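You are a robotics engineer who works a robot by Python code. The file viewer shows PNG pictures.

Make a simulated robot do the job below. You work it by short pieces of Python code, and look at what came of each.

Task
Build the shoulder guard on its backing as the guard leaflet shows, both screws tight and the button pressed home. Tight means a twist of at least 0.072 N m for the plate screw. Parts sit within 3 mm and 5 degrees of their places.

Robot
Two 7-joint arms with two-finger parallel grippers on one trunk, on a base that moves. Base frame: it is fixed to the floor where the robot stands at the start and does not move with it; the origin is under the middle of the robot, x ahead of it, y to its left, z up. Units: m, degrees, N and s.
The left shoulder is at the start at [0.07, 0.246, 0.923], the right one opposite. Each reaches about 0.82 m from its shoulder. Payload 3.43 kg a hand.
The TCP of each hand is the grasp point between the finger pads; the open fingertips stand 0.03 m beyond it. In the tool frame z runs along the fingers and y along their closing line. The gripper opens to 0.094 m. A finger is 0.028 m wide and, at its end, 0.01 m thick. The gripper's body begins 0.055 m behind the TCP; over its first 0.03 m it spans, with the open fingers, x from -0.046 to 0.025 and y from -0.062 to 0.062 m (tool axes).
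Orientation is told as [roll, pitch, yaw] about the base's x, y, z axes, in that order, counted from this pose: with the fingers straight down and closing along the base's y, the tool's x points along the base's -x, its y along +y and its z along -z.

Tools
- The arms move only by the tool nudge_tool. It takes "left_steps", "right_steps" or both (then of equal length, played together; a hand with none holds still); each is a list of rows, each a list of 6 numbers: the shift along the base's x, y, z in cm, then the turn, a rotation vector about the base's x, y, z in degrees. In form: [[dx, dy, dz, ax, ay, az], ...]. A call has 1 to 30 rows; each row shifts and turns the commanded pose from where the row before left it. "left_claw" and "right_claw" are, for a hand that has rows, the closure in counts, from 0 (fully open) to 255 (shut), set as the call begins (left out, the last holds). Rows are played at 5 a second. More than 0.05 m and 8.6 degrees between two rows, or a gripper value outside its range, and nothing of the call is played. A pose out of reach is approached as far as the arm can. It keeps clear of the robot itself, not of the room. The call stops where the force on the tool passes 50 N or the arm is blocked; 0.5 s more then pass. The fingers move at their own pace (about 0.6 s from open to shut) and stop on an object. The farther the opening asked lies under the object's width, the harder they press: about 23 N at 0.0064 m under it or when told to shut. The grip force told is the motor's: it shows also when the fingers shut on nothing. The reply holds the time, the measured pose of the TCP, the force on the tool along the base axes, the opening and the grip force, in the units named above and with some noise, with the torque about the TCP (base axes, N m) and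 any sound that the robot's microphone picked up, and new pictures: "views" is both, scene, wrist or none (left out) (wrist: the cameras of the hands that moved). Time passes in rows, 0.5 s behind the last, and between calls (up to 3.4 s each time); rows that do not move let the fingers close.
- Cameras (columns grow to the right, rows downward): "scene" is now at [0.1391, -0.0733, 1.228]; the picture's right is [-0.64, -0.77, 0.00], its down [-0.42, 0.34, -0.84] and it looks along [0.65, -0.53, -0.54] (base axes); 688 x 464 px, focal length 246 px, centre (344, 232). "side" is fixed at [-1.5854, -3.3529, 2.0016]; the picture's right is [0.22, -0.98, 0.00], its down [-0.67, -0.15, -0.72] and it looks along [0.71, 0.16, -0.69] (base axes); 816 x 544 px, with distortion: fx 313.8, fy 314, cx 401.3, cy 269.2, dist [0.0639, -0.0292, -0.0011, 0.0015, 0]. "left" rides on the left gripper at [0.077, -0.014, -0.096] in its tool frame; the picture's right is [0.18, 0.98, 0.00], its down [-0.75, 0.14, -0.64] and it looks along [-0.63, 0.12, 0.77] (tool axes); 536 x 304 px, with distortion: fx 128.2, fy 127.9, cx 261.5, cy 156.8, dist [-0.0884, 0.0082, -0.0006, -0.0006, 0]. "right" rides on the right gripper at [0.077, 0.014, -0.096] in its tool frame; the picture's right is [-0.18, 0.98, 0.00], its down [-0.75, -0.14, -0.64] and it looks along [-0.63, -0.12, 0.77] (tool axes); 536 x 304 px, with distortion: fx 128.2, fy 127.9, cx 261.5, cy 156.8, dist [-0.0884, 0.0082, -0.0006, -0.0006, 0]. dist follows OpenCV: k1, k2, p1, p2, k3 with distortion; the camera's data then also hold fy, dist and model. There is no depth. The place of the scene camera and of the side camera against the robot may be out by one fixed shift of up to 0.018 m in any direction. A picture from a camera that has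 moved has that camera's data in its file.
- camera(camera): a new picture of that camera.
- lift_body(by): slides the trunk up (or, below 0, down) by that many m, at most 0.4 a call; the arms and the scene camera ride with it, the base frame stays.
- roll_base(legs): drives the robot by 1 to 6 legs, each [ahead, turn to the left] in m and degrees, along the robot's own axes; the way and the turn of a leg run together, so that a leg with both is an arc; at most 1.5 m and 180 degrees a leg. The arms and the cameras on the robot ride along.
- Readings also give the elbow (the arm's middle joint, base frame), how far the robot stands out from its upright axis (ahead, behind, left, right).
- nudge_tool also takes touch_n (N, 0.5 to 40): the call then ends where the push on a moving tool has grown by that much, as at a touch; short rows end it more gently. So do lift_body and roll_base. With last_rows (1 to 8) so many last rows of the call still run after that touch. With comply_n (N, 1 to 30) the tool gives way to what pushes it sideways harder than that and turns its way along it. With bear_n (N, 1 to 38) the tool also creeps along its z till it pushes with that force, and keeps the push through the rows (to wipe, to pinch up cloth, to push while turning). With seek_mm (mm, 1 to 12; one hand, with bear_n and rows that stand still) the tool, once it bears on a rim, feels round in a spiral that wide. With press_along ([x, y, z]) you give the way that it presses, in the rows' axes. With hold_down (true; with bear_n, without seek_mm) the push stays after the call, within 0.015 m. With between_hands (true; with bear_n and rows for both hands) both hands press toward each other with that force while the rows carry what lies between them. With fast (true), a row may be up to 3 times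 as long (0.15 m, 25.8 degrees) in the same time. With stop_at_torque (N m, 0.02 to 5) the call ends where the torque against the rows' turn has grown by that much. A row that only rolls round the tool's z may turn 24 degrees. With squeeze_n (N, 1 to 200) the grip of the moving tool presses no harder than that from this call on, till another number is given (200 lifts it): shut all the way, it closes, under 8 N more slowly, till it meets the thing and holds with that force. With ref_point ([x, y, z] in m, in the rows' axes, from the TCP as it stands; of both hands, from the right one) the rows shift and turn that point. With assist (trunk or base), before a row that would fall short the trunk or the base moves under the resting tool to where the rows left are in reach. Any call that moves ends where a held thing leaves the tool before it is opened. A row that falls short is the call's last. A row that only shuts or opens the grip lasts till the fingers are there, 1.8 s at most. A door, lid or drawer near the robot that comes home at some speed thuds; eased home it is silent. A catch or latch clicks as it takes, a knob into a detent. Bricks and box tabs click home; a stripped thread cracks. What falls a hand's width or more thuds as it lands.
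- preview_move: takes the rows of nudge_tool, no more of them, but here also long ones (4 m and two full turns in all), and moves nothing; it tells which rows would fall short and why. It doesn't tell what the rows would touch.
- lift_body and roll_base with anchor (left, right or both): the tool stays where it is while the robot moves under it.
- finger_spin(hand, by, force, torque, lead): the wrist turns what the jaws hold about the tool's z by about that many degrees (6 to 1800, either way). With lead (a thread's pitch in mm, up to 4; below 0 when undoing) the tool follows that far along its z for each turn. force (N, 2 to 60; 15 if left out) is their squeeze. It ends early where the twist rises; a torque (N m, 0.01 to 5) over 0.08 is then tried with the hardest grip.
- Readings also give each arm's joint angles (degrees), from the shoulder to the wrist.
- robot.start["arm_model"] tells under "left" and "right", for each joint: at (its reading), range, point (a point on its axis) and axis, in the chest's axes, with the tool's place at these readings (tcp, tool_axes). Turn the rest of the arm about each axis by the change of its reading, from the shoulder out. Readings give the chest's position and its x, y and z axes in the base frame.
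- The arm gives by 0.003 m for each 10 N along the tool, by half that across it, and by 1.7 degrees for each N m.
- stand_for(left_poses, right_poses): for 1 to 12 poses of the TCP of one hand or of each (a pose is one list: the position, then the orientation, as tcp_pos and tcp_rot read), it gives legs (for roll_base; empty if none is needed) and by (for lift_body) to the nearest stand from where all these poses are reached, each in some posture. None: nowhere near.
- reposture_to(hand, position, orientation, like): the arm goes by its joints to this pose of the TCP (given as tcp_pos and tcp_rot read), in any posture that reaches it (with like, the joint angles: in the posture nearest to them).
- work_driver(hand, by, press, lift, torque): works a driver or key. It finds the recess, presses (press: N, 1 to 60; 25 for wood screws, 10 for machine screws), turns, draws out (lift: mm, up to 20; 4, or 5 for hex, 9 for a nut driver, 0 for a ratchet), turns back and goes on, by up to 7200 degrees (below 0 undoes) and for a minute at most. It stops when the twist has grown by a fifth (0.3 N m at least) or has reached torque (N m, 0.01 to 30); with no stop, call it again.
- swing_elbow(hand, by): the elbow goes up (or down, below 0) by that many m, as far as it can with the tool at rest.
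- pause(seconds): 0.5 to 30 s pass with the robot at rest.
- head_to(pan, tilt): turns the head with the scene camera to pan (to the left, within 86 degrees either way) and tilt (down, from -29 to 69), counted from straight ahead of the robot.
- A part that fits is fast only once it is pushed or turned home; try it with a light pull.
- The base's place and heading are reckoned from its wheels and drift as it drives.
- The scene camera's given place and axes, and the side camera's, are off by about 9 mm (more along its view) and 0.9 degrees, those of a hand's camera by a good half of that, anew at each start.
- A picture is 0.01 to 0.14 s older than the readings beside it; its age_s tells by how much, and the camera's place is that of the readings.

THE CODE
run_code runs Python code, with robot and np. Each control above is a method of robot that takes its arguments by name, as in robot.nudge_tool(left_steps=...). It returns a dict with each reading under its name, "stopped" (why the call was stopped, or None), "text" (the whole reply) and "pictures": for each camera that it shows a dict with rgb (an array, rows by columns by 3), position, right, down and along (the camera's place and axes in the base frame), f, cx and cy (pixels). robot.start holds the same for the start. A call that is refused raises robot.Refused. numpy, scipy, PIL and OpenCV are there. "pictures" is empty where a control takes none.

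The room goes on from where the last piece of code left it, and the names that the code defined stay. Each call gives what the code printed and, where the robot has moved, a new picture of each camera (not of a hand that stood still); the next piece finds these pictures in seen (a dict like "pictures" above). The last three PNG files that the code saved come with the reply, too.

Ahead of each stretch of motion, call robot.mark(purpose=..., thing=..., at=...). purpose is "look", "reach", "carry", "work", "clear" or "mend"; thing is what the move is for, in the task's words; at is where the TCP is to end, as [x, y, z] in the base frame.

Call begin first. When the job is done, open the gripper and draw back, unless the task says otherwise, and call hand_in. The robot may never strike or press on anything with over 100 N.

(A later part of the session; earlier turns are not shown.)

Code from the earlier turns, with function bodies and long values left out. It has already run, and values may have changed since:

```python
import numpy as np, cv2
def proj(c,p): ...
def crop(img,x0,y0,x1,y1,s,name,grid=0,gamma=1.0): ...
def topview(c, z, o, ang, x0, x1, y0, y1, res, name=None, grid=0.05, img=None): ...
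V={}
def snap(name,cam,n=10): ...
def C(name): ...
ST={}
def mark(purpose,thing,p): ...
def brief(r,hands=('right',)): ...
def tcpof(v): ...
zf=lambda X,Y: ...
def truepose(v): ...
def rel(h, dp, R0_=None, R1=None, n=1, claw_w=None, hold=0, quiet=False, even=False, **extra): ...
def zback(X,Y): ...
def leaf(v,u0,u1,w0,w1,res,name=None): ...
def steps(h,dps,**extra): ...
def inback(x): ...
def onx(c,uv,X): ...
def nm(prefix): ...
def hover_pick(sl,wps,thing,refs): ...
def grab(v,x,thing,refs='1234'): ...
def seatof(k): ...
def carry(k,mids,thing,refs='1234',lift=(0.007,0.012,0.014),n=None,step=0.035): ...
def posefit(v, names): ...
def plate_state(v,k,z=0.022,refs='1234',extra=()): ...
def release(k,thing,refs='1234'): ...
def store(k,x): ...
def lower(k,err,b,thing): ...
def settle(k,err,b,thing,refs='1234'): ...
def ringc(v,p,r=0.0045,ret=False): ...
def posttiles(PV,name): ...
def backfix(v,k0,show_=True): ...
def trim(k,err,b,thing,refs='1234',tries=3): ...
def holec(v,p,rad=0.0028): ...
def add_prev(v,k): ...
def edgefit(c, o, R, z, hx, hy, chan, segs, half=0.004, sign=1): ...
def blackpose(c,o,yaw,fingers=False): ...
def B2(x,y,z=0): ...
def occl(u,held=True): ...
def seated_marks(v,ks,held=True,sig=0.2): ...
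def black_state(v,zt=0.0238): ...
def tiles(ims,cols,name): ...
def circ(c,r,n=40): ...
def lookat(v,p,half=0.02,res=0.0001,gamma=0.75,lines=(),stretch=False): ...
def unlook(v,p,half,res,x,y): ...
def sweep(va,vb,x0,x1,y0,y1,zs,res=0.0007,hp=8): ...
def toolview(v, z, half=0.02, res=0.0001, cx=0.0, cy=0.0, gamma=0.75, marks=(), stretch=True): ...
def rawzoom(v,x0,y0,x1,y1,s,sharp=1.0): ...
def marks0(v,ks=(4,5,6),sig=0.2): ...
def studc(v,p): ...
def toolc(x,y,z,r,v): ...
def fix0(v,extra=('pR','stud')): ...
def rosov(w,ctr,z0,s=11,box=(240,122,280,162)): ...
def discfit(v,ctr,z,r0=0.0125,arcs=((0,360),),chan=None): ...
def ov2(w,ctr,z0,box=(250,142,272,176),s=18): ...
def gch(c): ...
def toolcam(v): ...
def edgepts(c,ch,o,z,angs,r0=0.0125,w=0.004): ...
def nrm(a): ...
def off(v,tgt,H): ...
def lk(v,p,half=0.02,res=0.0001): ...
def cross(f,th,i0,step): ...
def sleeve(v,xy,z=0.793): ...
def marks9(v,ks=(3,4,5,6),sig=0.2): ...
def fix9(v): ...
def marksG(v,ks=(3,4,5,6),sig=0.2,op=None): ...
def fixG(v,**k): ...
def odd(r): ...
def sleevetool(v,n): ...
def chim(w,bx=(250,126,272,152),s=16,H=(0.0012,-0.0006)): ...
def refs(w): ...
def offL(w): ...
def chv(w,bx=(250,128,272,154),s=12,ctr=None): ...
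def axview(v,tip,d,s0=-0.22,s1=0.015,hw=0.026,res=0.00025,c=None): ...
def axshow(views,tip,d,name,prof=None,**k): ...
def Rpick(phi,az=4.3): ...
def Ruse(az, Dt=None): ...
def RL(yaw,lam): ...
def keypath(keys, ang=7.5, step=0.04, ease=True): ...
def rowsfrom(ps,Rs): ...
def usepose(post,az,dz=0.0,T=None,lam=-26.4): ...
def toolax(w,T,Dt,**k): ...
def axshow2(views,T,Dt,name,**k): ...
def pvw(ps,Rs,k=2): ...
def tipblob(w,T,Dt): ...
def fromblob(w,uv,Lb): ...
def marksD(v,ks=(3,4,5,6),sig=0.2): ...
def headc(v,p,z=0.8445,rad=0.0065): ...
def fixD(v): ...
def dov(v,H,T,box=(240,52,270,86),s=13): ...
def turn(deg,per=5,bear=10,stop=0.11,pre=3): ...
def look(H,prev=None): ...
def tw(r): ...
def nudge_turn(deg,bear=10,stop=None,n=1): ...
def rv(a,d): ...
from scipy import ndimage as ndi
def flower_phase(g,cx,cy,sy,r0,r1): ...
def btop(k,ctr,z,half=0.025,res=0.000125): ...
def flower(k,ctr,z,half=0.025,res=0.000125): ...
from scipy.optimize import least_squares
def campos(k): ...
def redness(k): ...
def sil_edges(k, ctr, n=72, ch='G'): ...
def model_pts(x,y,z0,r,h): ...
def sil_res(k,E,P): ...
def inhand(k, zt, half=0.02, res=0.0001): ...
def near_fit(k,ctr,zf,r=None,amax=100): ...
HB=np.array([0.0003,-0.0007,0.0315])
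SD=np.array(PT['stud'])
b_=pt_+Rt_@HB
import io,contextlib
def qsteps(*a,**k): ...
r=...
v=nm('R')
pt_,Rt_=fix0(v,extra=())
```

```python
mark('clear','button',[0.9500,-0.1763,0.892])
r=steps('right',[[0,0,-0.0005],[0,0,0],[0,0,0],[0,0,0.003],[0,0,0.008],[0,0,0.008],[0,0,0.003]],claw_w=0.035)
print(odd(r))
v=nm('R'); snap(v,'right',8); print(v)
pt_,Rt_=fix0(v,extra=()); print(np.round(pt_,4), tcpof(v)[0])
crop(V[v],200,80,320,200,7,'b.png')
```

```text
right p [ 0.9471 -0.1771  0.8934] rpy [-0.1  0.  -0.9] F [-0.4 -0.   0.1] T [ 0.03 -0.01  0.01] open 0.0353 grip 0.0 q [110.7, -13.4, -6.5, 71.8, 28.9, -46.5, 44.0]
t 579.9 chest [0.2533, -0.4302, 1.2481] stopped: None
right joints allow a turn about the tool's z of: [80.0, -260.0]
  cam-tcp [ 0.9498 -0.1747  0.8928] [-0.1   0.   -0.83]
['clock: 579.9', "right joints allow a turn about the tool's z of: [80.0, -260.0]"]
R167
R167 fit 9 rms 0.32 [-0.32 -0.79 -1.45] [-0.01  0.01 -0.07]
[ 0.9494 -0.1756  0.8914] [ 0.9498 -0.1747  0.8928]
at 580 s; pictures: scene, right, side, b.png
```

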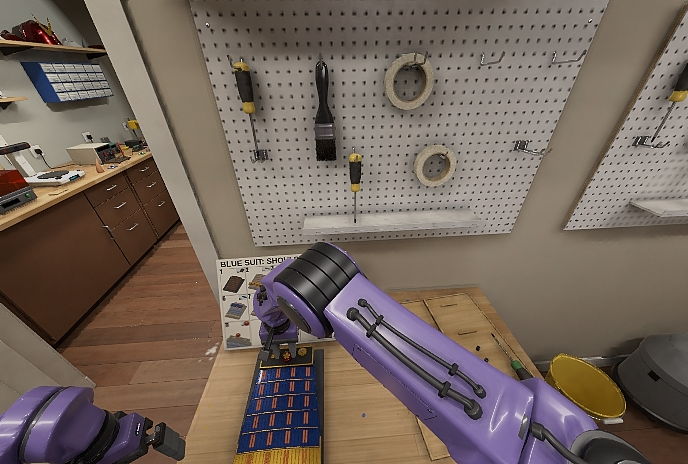

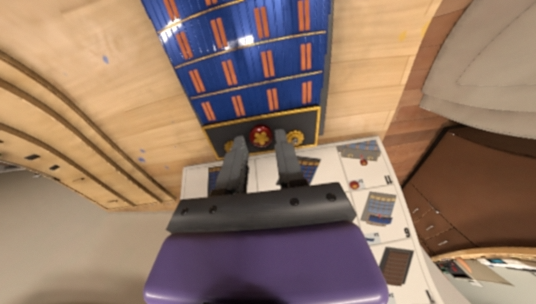

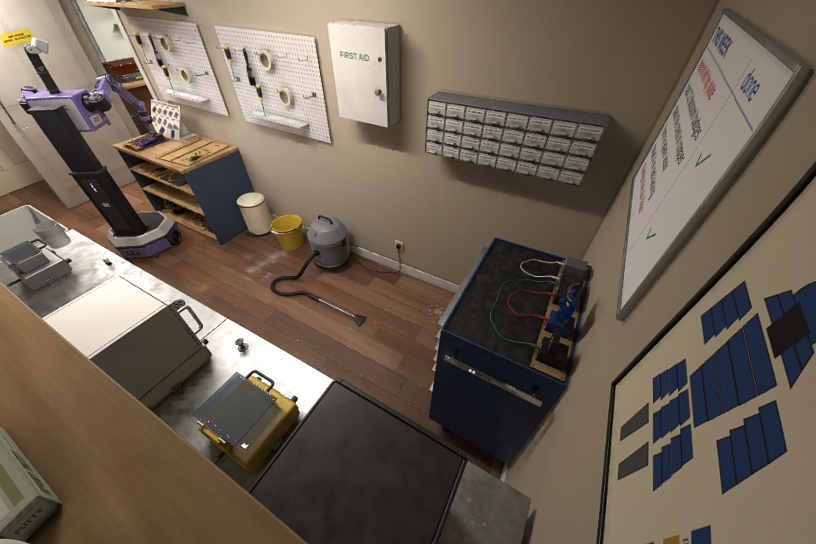

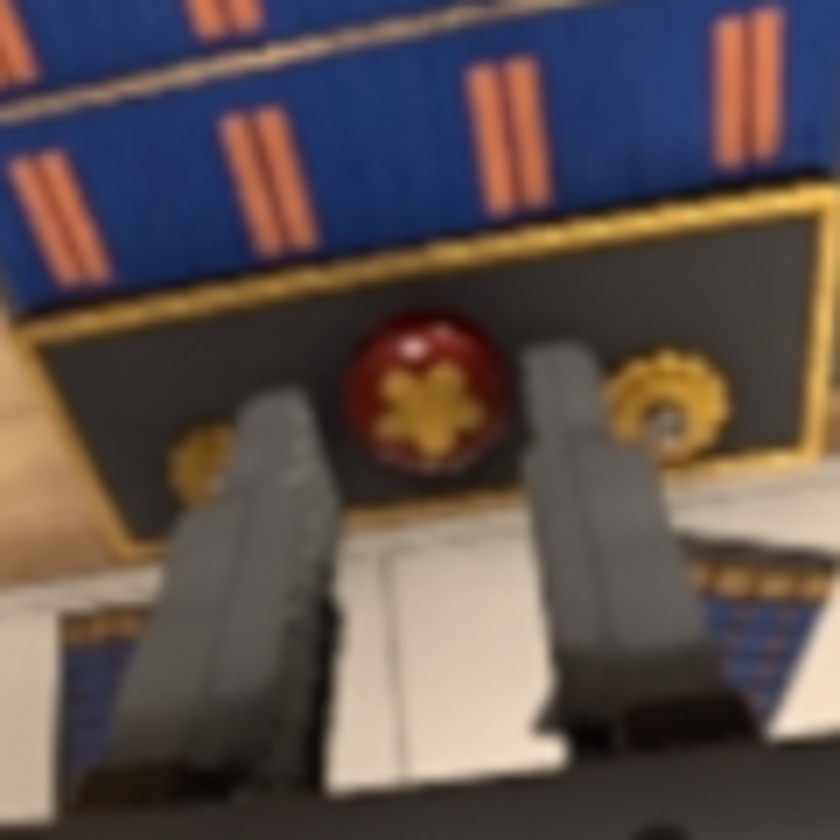

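```python
def fl_model(xs,ys,cx,cy,ph,sc):
    # five petals as ellipses round a hub, mm
    X=(xs-cx)/sc; Y=(ys-cy)/sc; d=np.hypot(X,Y)-4.6
    for i in range(5):
        a=np.radians(ph+72*i); u=-(X*np.cos(a))+Y*np.sin(a); w=X*np.sin(a)+Y*np.cos(a)
        d=np.minimum(d,(np.hypot((u-6.0)/4.6,w/3.4)-1)*3.6)
    return 1/(1+np.exp(np.clip(d/0.12,-40,40)))
def fl_fit(k,zt,c0,ph0=0.0,half=14,res=0.2):
    p_,R_=tcpof(k); c=C(k); im=(np.asarray(V[k]['rgb']).astype(float)/255)**2.2
    n=int(2*half/res); a=(np.arange(n)-(n-1)/2)*res
    xs,ys=np.meshgrid(a+c0[0],-a+c0[1],indexing='ij')
    P=p_+(R_@np.stack([xs.ravel()/1000,ys.ravel()/1000,np.full(xs.size,zt)])).T
    U=np.array(proj(c,P)); U=U if U.shape[1]==2 else U.T
    g=ndi.map_coordinates(im[...,1]-im[...,2],[U[:,1],U[:,0]],order=3).reshape(n,n)
    m=np.hypot(xs-c0[0],ys-c0[1])<12.0
    def f(q):
        M=ndi.gaussian_filter(fl_model(xs,ys,q[0],q[1],q[2],q[3]),abs(q[4])/res)
        A=np.c_[M[m],np.ones(m.sum()),(M*(xs-c0[0]))[m],(M*(ys-c0[1]))[m]]
        co=np.linalg.lstsq(A,g[m],rcond=None)[0]
        return (A@co-g[m])/co[0]
    s=least_squares(f,[c0[0],c0[1],ph0,1.0,0.9],loss='soft_l1',f_scale=0.1,x_scale=[1,1,5,0.05,0.3],diff_step=None)
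    return s.x,np.sqrt(np.mean(s.fun**2))
def tool_of(k,P,fixed=None):
    p_,R_=fixed if fixed is not None else tcpof(k); return R_.T@(np.array(P)-p_)
for k in ('R161','R162','R163','R164','R165','R166'):
    q,e=fl_fit(k,0.0207,(0.3,-0.6)); print(k,np.round(q,3),round(e,3))
FX={}
for k in ('R164','R165','R166','R167'):
    with contextlib.redirect_stdout(io.StringIO()): FX[k]=fix0(k,extra=())
    t=tool_of(k,[0.9505,-0.1766,0.8487],FX[k]); q,e=fl_fit(k,t[2],t[:2]*1000)
    P=FX[k][0]+FX[k][1]@np.array([q[0]/1000,q[1]/1000,t[2]]); print(k,'on z=0.8487',np.round(P,4),np.round(q[2:],3),round(e,3))
for k in ('R159','R160','R55','R54'):
    t=tool_of(k,[0.9663,-0.8035,0.7972]); yw=np.degrees(np.arctan2(-tcpof(k)[1][0,1],tcpof(k)[1][1,1]))
    q,e=fl_fit(k,t[2],t[:2]*1000,ph0=-24.7-yw); P=tcpof(k)[0]+tcpof(k)[1]@np.array([q[0]/1000,q[1]/1000,t[2]]); print(k,'on z=0.7972',np.round(P,4),np.round(q[2]+yw,2),np.round(q[3:],3),round(e,3))
```

```text
R161 [ 1.046 -0.919 -0.857  0.922  1.26 ] 0.118
R162 [-0.689 -0.969 -0.748  0.923  1.14 ] 0.114
R163 [ 0.194 -0.427 -0.967  0.925  1.152] 0.116
R164 [ 0.536 -0.391 -1.169  0.915  1.146] 0.11
R165 [-1.14  -0.242  0.202  0.924  1.312] 0.125
R166 [-1.321  0.137 -0.287  0.932  1.18 ] 0.116
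R164 on z=0.8487 [ 0.9518 -0.1771  0.8487] [-1.164  0.953  1.195] 0.11
R165 on z=0.8487 [ 0.9511 -0.176   0.8487] [0.21  0.915 1.323] 0.124
R166 on z=0.8487 [ 0.9514 -0.1756  0.8487] [-0.279  0.924  1.182] 0.116
R167 on z=0.8487 [ 0.9485 -0.1773  0.8487] [-0.568  0.901  1.307] 0.105
R159 on z=0.7972 [ 0.9653 -0.8043  0.7972] -25.04 [0.947 1.17 ] 0.097
R160 on z=0.7972 [ 0.9675 -0.8038  0.7972] -24.92 [0.937 1.324] 0.078
R55 on z=0.7972 [ 0.966  -0.8027  0.7972] -25.0 [0.926 0.641] 0.067
R54 on z=0.7972 [ 0.9666 -0.8016  0.7972] -25.86 [0.914 0.699] 0.063
at 580 s; pictures: none, as the robot has not moved
```

```python
def fl_fit(k,zt,c0,ph0=0.0,half=14,res=0.2):
    p_,R_=truepose(k); c=C(k); im=(np.asarray(V[k]['rgb']).astype(float)/255)**2.2
    n=int(2*half/res); a=(np.arange(n)-(n-1)/2)*res
    xs,ys=np.meshgrid(a+c0[0],-a+c0[1],indexing='ij')
    P=p_+(R_@np.stack([xs.ravel()/1000,ys.ravel()/1000,np.full(xs.size,zt)])).T
    U=np.array(proj(c,P)); U=U if U.shape[1]==2 else U.T
    g=ndi.map_coordinates(im[...,1]-im[...,2],[U[:,1],U[:,0]],order=3).reshape(n,n)
    m=np.hypot(xs-c0[0],ys-c0[1])<12.0
    def f(q):
        M=ndi.gaussian_filter(fl_model(xs,ys,q[0],q[1],q[2],q[3]),abs(q[4])/res)
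        A=np.c_[M[m],np.ones(m.sum()),(M*(xs-c0[0]))[m],(M*(ys-c0[1]))[m]]
        co=np.linalg.lstsq(A,g[m],rcond=None)[0]
        return (A@co-g[m])/co[0]
    s=least_squares(f,[c0[0],c0[1],ph0,0.93,1.1],loss='soft_l1',f_scale=0.1,x_scale=[1,1,5,0.05,0.3])
    return s.x,np.sqrt(np.mean(s.fun**2))
for k in ('R161','R162','R163','R164','R165','R166'):
    q,e=fl_fit(k,0.0207,(0.6,-0.7)); print(k,np.round(q,3),round(e,3),np.round(truepose(k)[0],4))
for k in ('R164','R165','R166','R167'):
    tp=truepose(k); t=tool_of(k,[0.9495,-0.1766,0.8487],tp); q,e=fl_fit(k,t[2],t[:2]*1000)
    P=tp[0]+tp[1]@np.array([q[0]/1000,q[1]/1000,t[2]]); cp=campos(k); sl=(P[0]-cp[0])/(cp[2]-P[2])
    yw=np.degrees(np.arctan2(-tp[1][0,1],tp[1][1,1]))
    print(k,'on z=0.8487',np.round(P,4),'petal yaw',round(q[2]+yw,2),'z if on the stud line',round(P[2]+(P[0]-SD[0])/sl,4))
```

```text
R161 [ 1.025 -0.897 -0.916  0.927  1.287] 0.114 [ 0.9675 -0.8031  0.818 ]
R162 [ 0.711 -1.006 -0.569  0.916  1.131] 0.131 [ 0.9487 -0.1756  0.9138]
R163 [ 0.668 -1.04  -0.926  0.926  1.155] 0.116 [ 0.9509 -0.1766  0.8781]
R164 [ 0.643 -1.025 -1.235  0.921  1.16 ] 0.11 [ 0.9493 -0.176   0.8739]
R165 [-0.104 -0.991  0.123  0.925  1.35 ] 0.124 [ 0.9507 -0.176   0.8682]
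R166 [ 0.021 -1.016 -0.437  0.937  1.215] 0.117 [ 0.9508 -0.1759  0.8684]
R164 on z=0.8487 [ 0.95   -0.1802  0.8487] petal yaw -74.89 z if on the stud line 0.8498
R165 on z=0.8487 [ 0.95   -0.1768  0.8487] petal yaw -0.72 z if on the stud line 0.8498
R166 on z=0.8487 [ 0.95   -0.1768  0.8487] petal yaw -1.36 z if on the stud line 0.8498
R167 on z=0.8487 [ 0.9498 -0.1766  0.8487] petal yaw -1.46 z if on the stud line 0.8496
at 580 s; pictures: none, as the robot has not moved
```

```python
p0_=np.array([0.9490,-0.1762,0.8925])
keysE=[[p0_[0],p0_[1],p0_[2],-0.8,0],[0.940,-0.185,0.935,-0.8,0],[0.905,-0.27,0.985,-0.8,0],[0.88,-0.37,1.0,-0.8,0]]
ps,Rs,Q=keypath(keysE,ang=8.2,step=0.035)
rows=[list(map(float,r_)) for r_ in rowsfrom(ps,Rs)]
pv=pvw(ps,Rs); print(len(rows),pv)
if 'every row is in reach' in pv:
    mark('clear','finished shoulder guard',[0.88,-0.37,1.0])
    r=robot.nudge_tool(right_steps=rows,right_claw=0); ST.update({k:v_ for k,v_ in r.items() if k!='pictures'}); print(r['stopped'],odd(r))
    brief(r,('right',))
    v=nm('R'); snap(v,'right',8); vE=v; print(v)
    topview(C(v),0.825,np.array([0.82,-0.175]),0,-0.22,0.20,-0.14,0.14,0.0004,'a.png',grid=0.05)
    vs=nm('S'); snap(vs,'scene',4); crop(V[vs],200,250,360,464,5,'b.png')
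```

```text
10 every row is in reach
None ['clock: 582.4', "right joints allow a turn about the tool's z of: [100.0, -270.0]"]
right p [ 0.88   -0.3686  0.9997] rpy [ 0.   0.  -0.9] F [-0.2  0.4  0.2] T [-0.03 -0.02  0.03] open 0.0939 grip 0.0 q [147.7, 1.2, -10.3, 122.1, 17.8, -30.3, 23.9]
t 582.4 chest [0.253, -0.4296, 1.2481] stopped: None
right joints allow a turn about the tool's z of: [100.0, -270.0]
R168
at 582 s; pictures: scene, right, side, a.png, b.png
```

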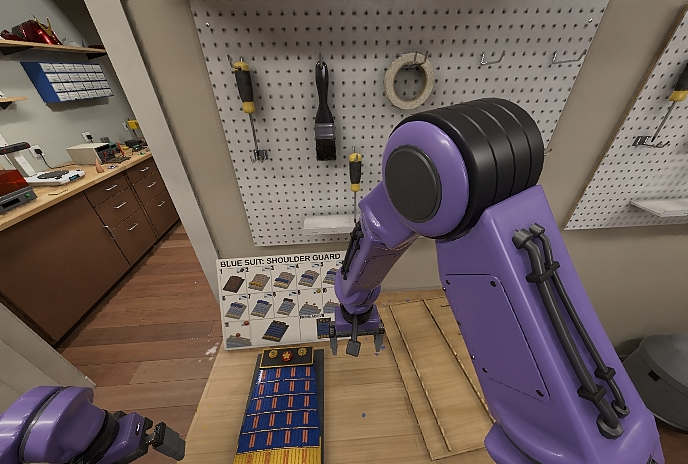

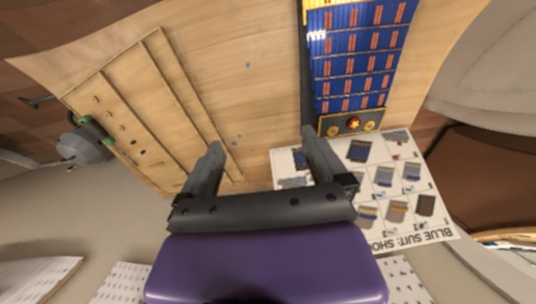

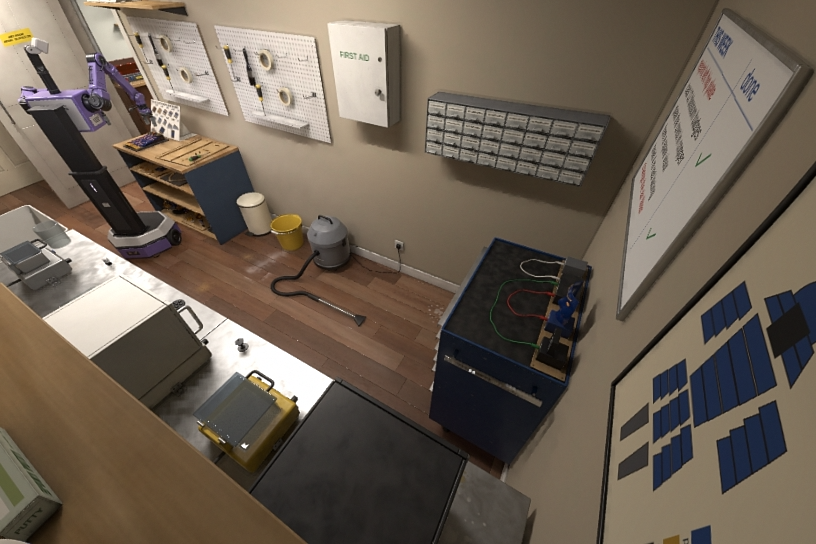

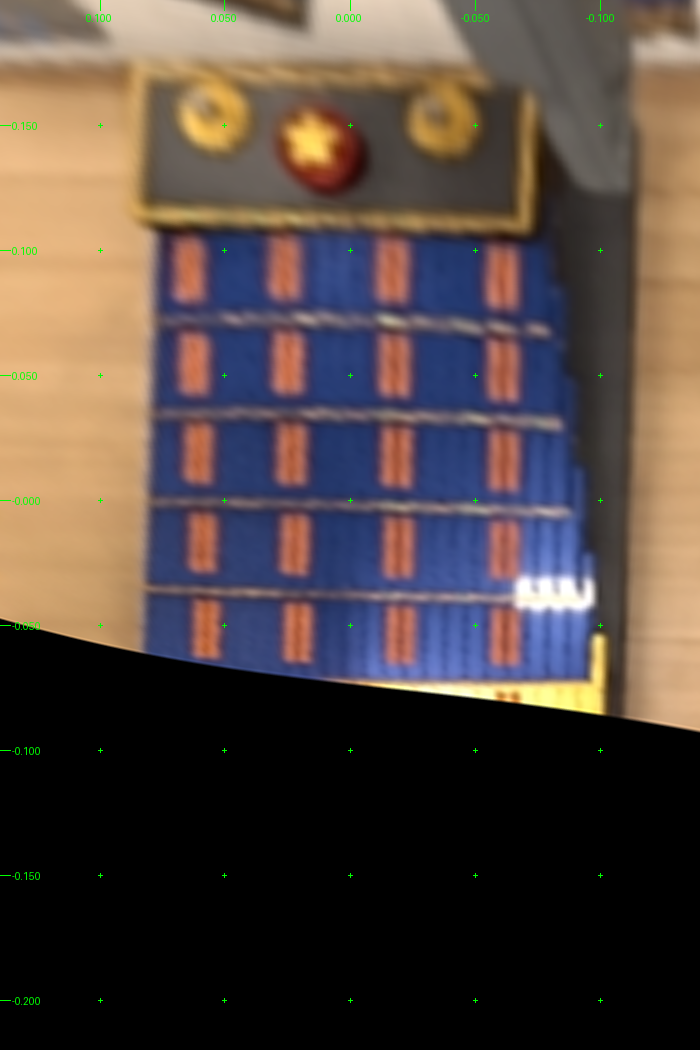

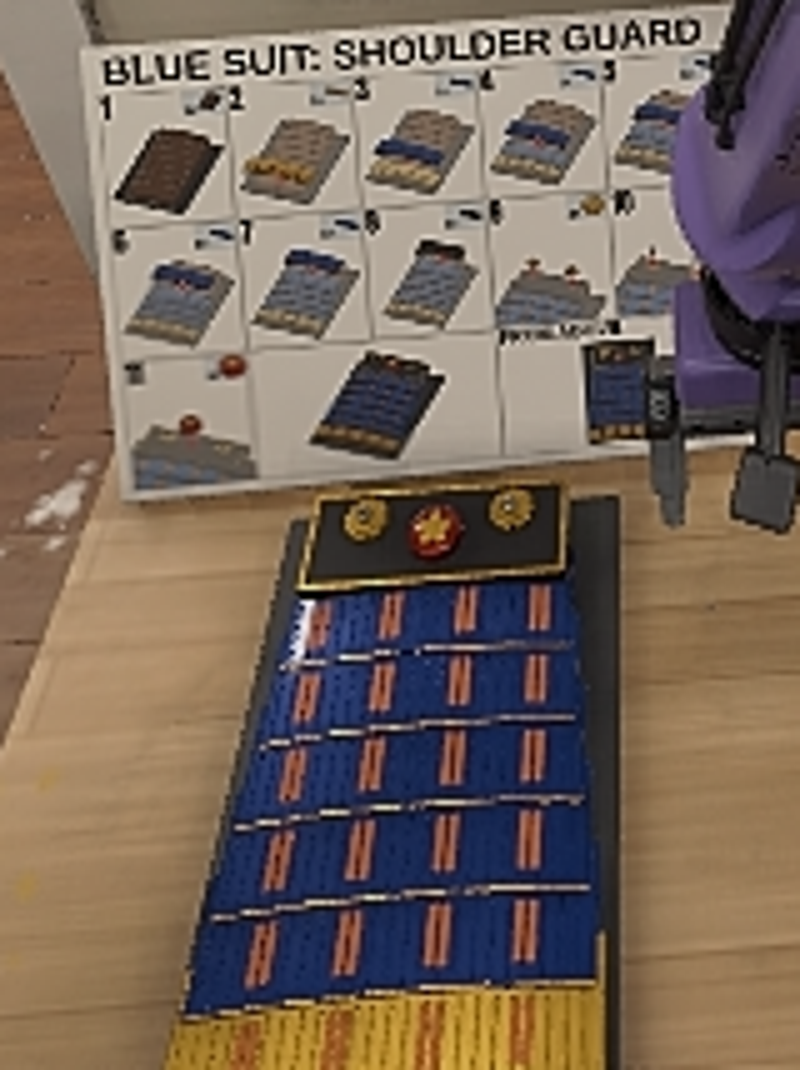

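```python
try:
    print(fix0(vE,extra=())[0])
except Exception as e: print('fix failed',e)
def ray_flower(k,z):
    tp=truepose(k); t=tool_of(k,[0.9495,-0.1766,z],tp); q,e=fl_fit(k,t[2],t[:2]*1000)
    return campos(k),tp[0]+tp[1]@np.array([q[0]/1000,q[1]/1000,t[2]]),q,e
A=np.zeros((3,3)); b=np.zeros(3)
for k in ('R166','R167',vE):
    o_,P,q,e=ray_flower(k,0.849); u=(P-o_)/np.linalg.norm(P-o_); M=np.eye(3)-np.outer(u,u); A+=M; b+=M@o_; print(k,np.round(P,4),np.round(q,2),round(e,3))
print('flower',np.round(np.linalg.solve(A,b),4))
topview(C(vE),0.8415,np.array([0.955,-0.1766]),0,-0.045,0.04,-0.09,0.09,0.00018,'a.png',grid=0.02)
vl=nm('L'); snap(vl,'left',6); crop(V[vl],120,20,260,180,6,'b.png')
crop(V[vE],50,60,200,200,6,'c.png')
```

```text
R168 fit 12 rms 0.20 [ 0.26  0.03 -0.74] [-0.05 -0.01 -0.05]
[ 0.8801 -0.3681  0.9986]
R166 [ 0.9498 -0.1767  0.849 ] [ 0.94 -0.81 -0.43  0.92  1.19] 0.117
R167 [ 0.9496 -0.1765  0.849 ] [-0.24 -0.82 -0.48  0.91  1.36] 0.109
R168 [ 0.9496 -0.1776  0.849 ] [-66.37 191.82  -0.76   0.79   2.29] 0.038
flower [ 0.9504 -0.1768  0.8479]
at 582 s; pictures: a.png, b.png, c.png
```

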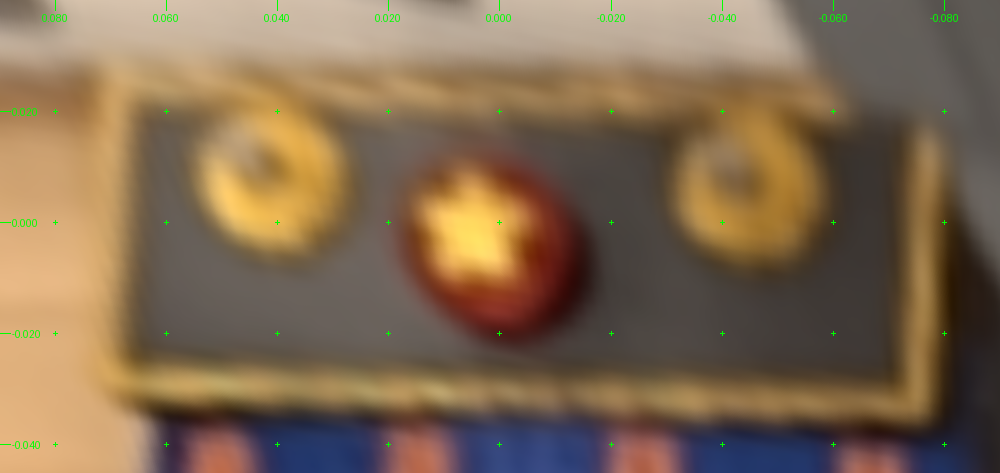

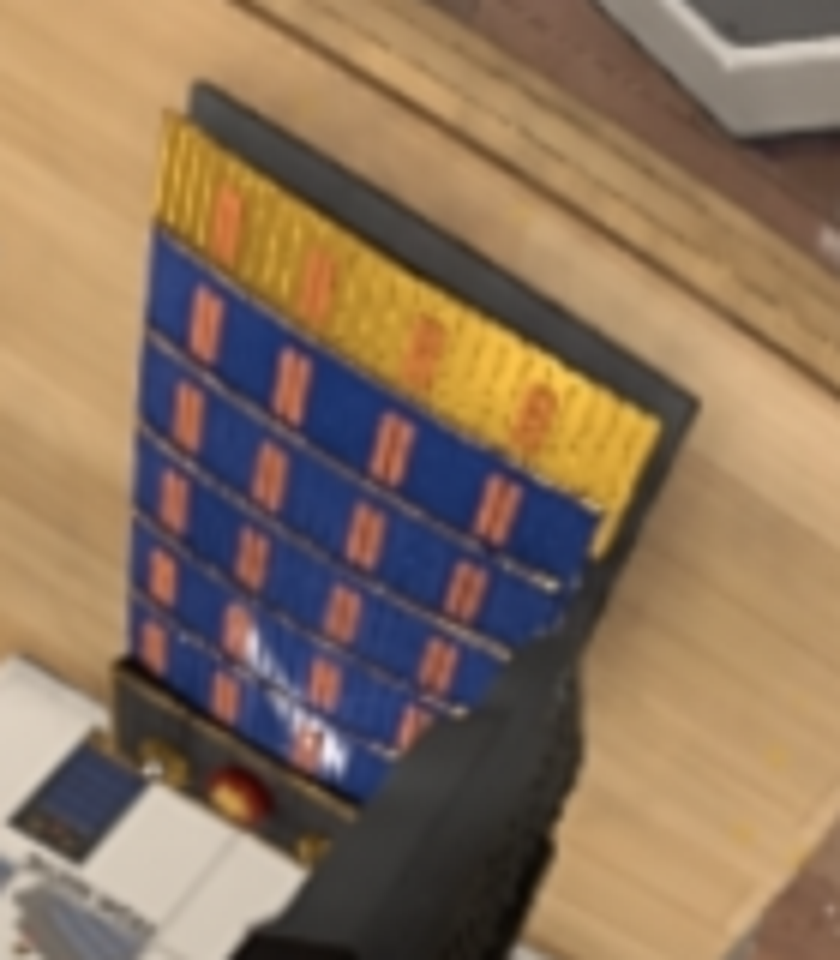

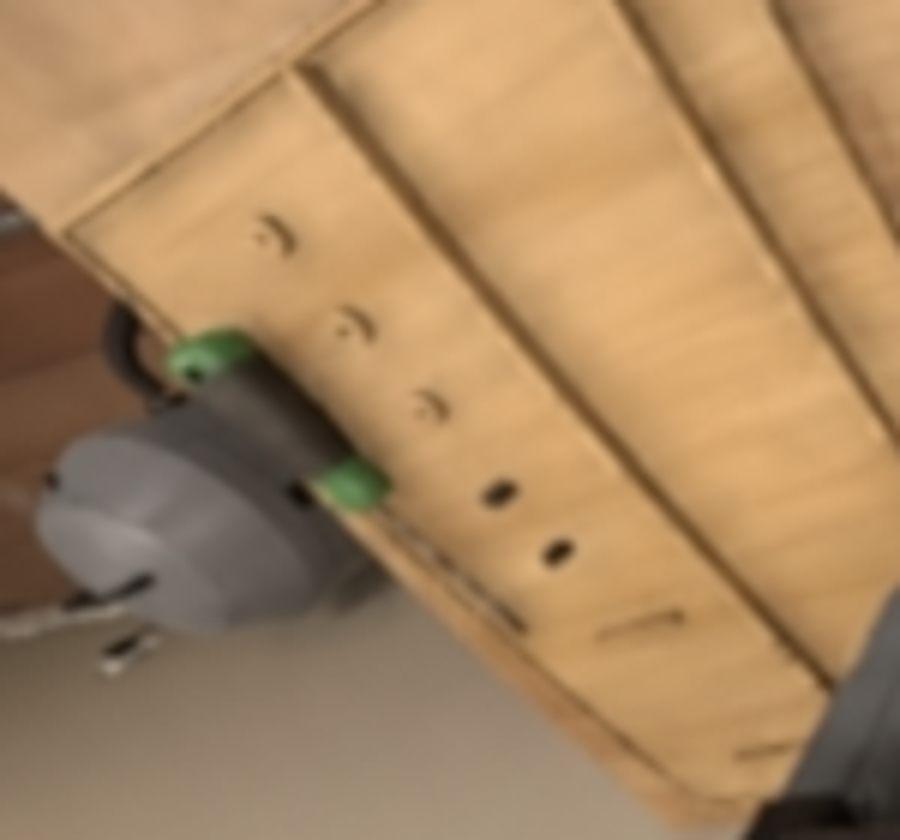

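Request:
hand_in()

```text
Handed in.
```

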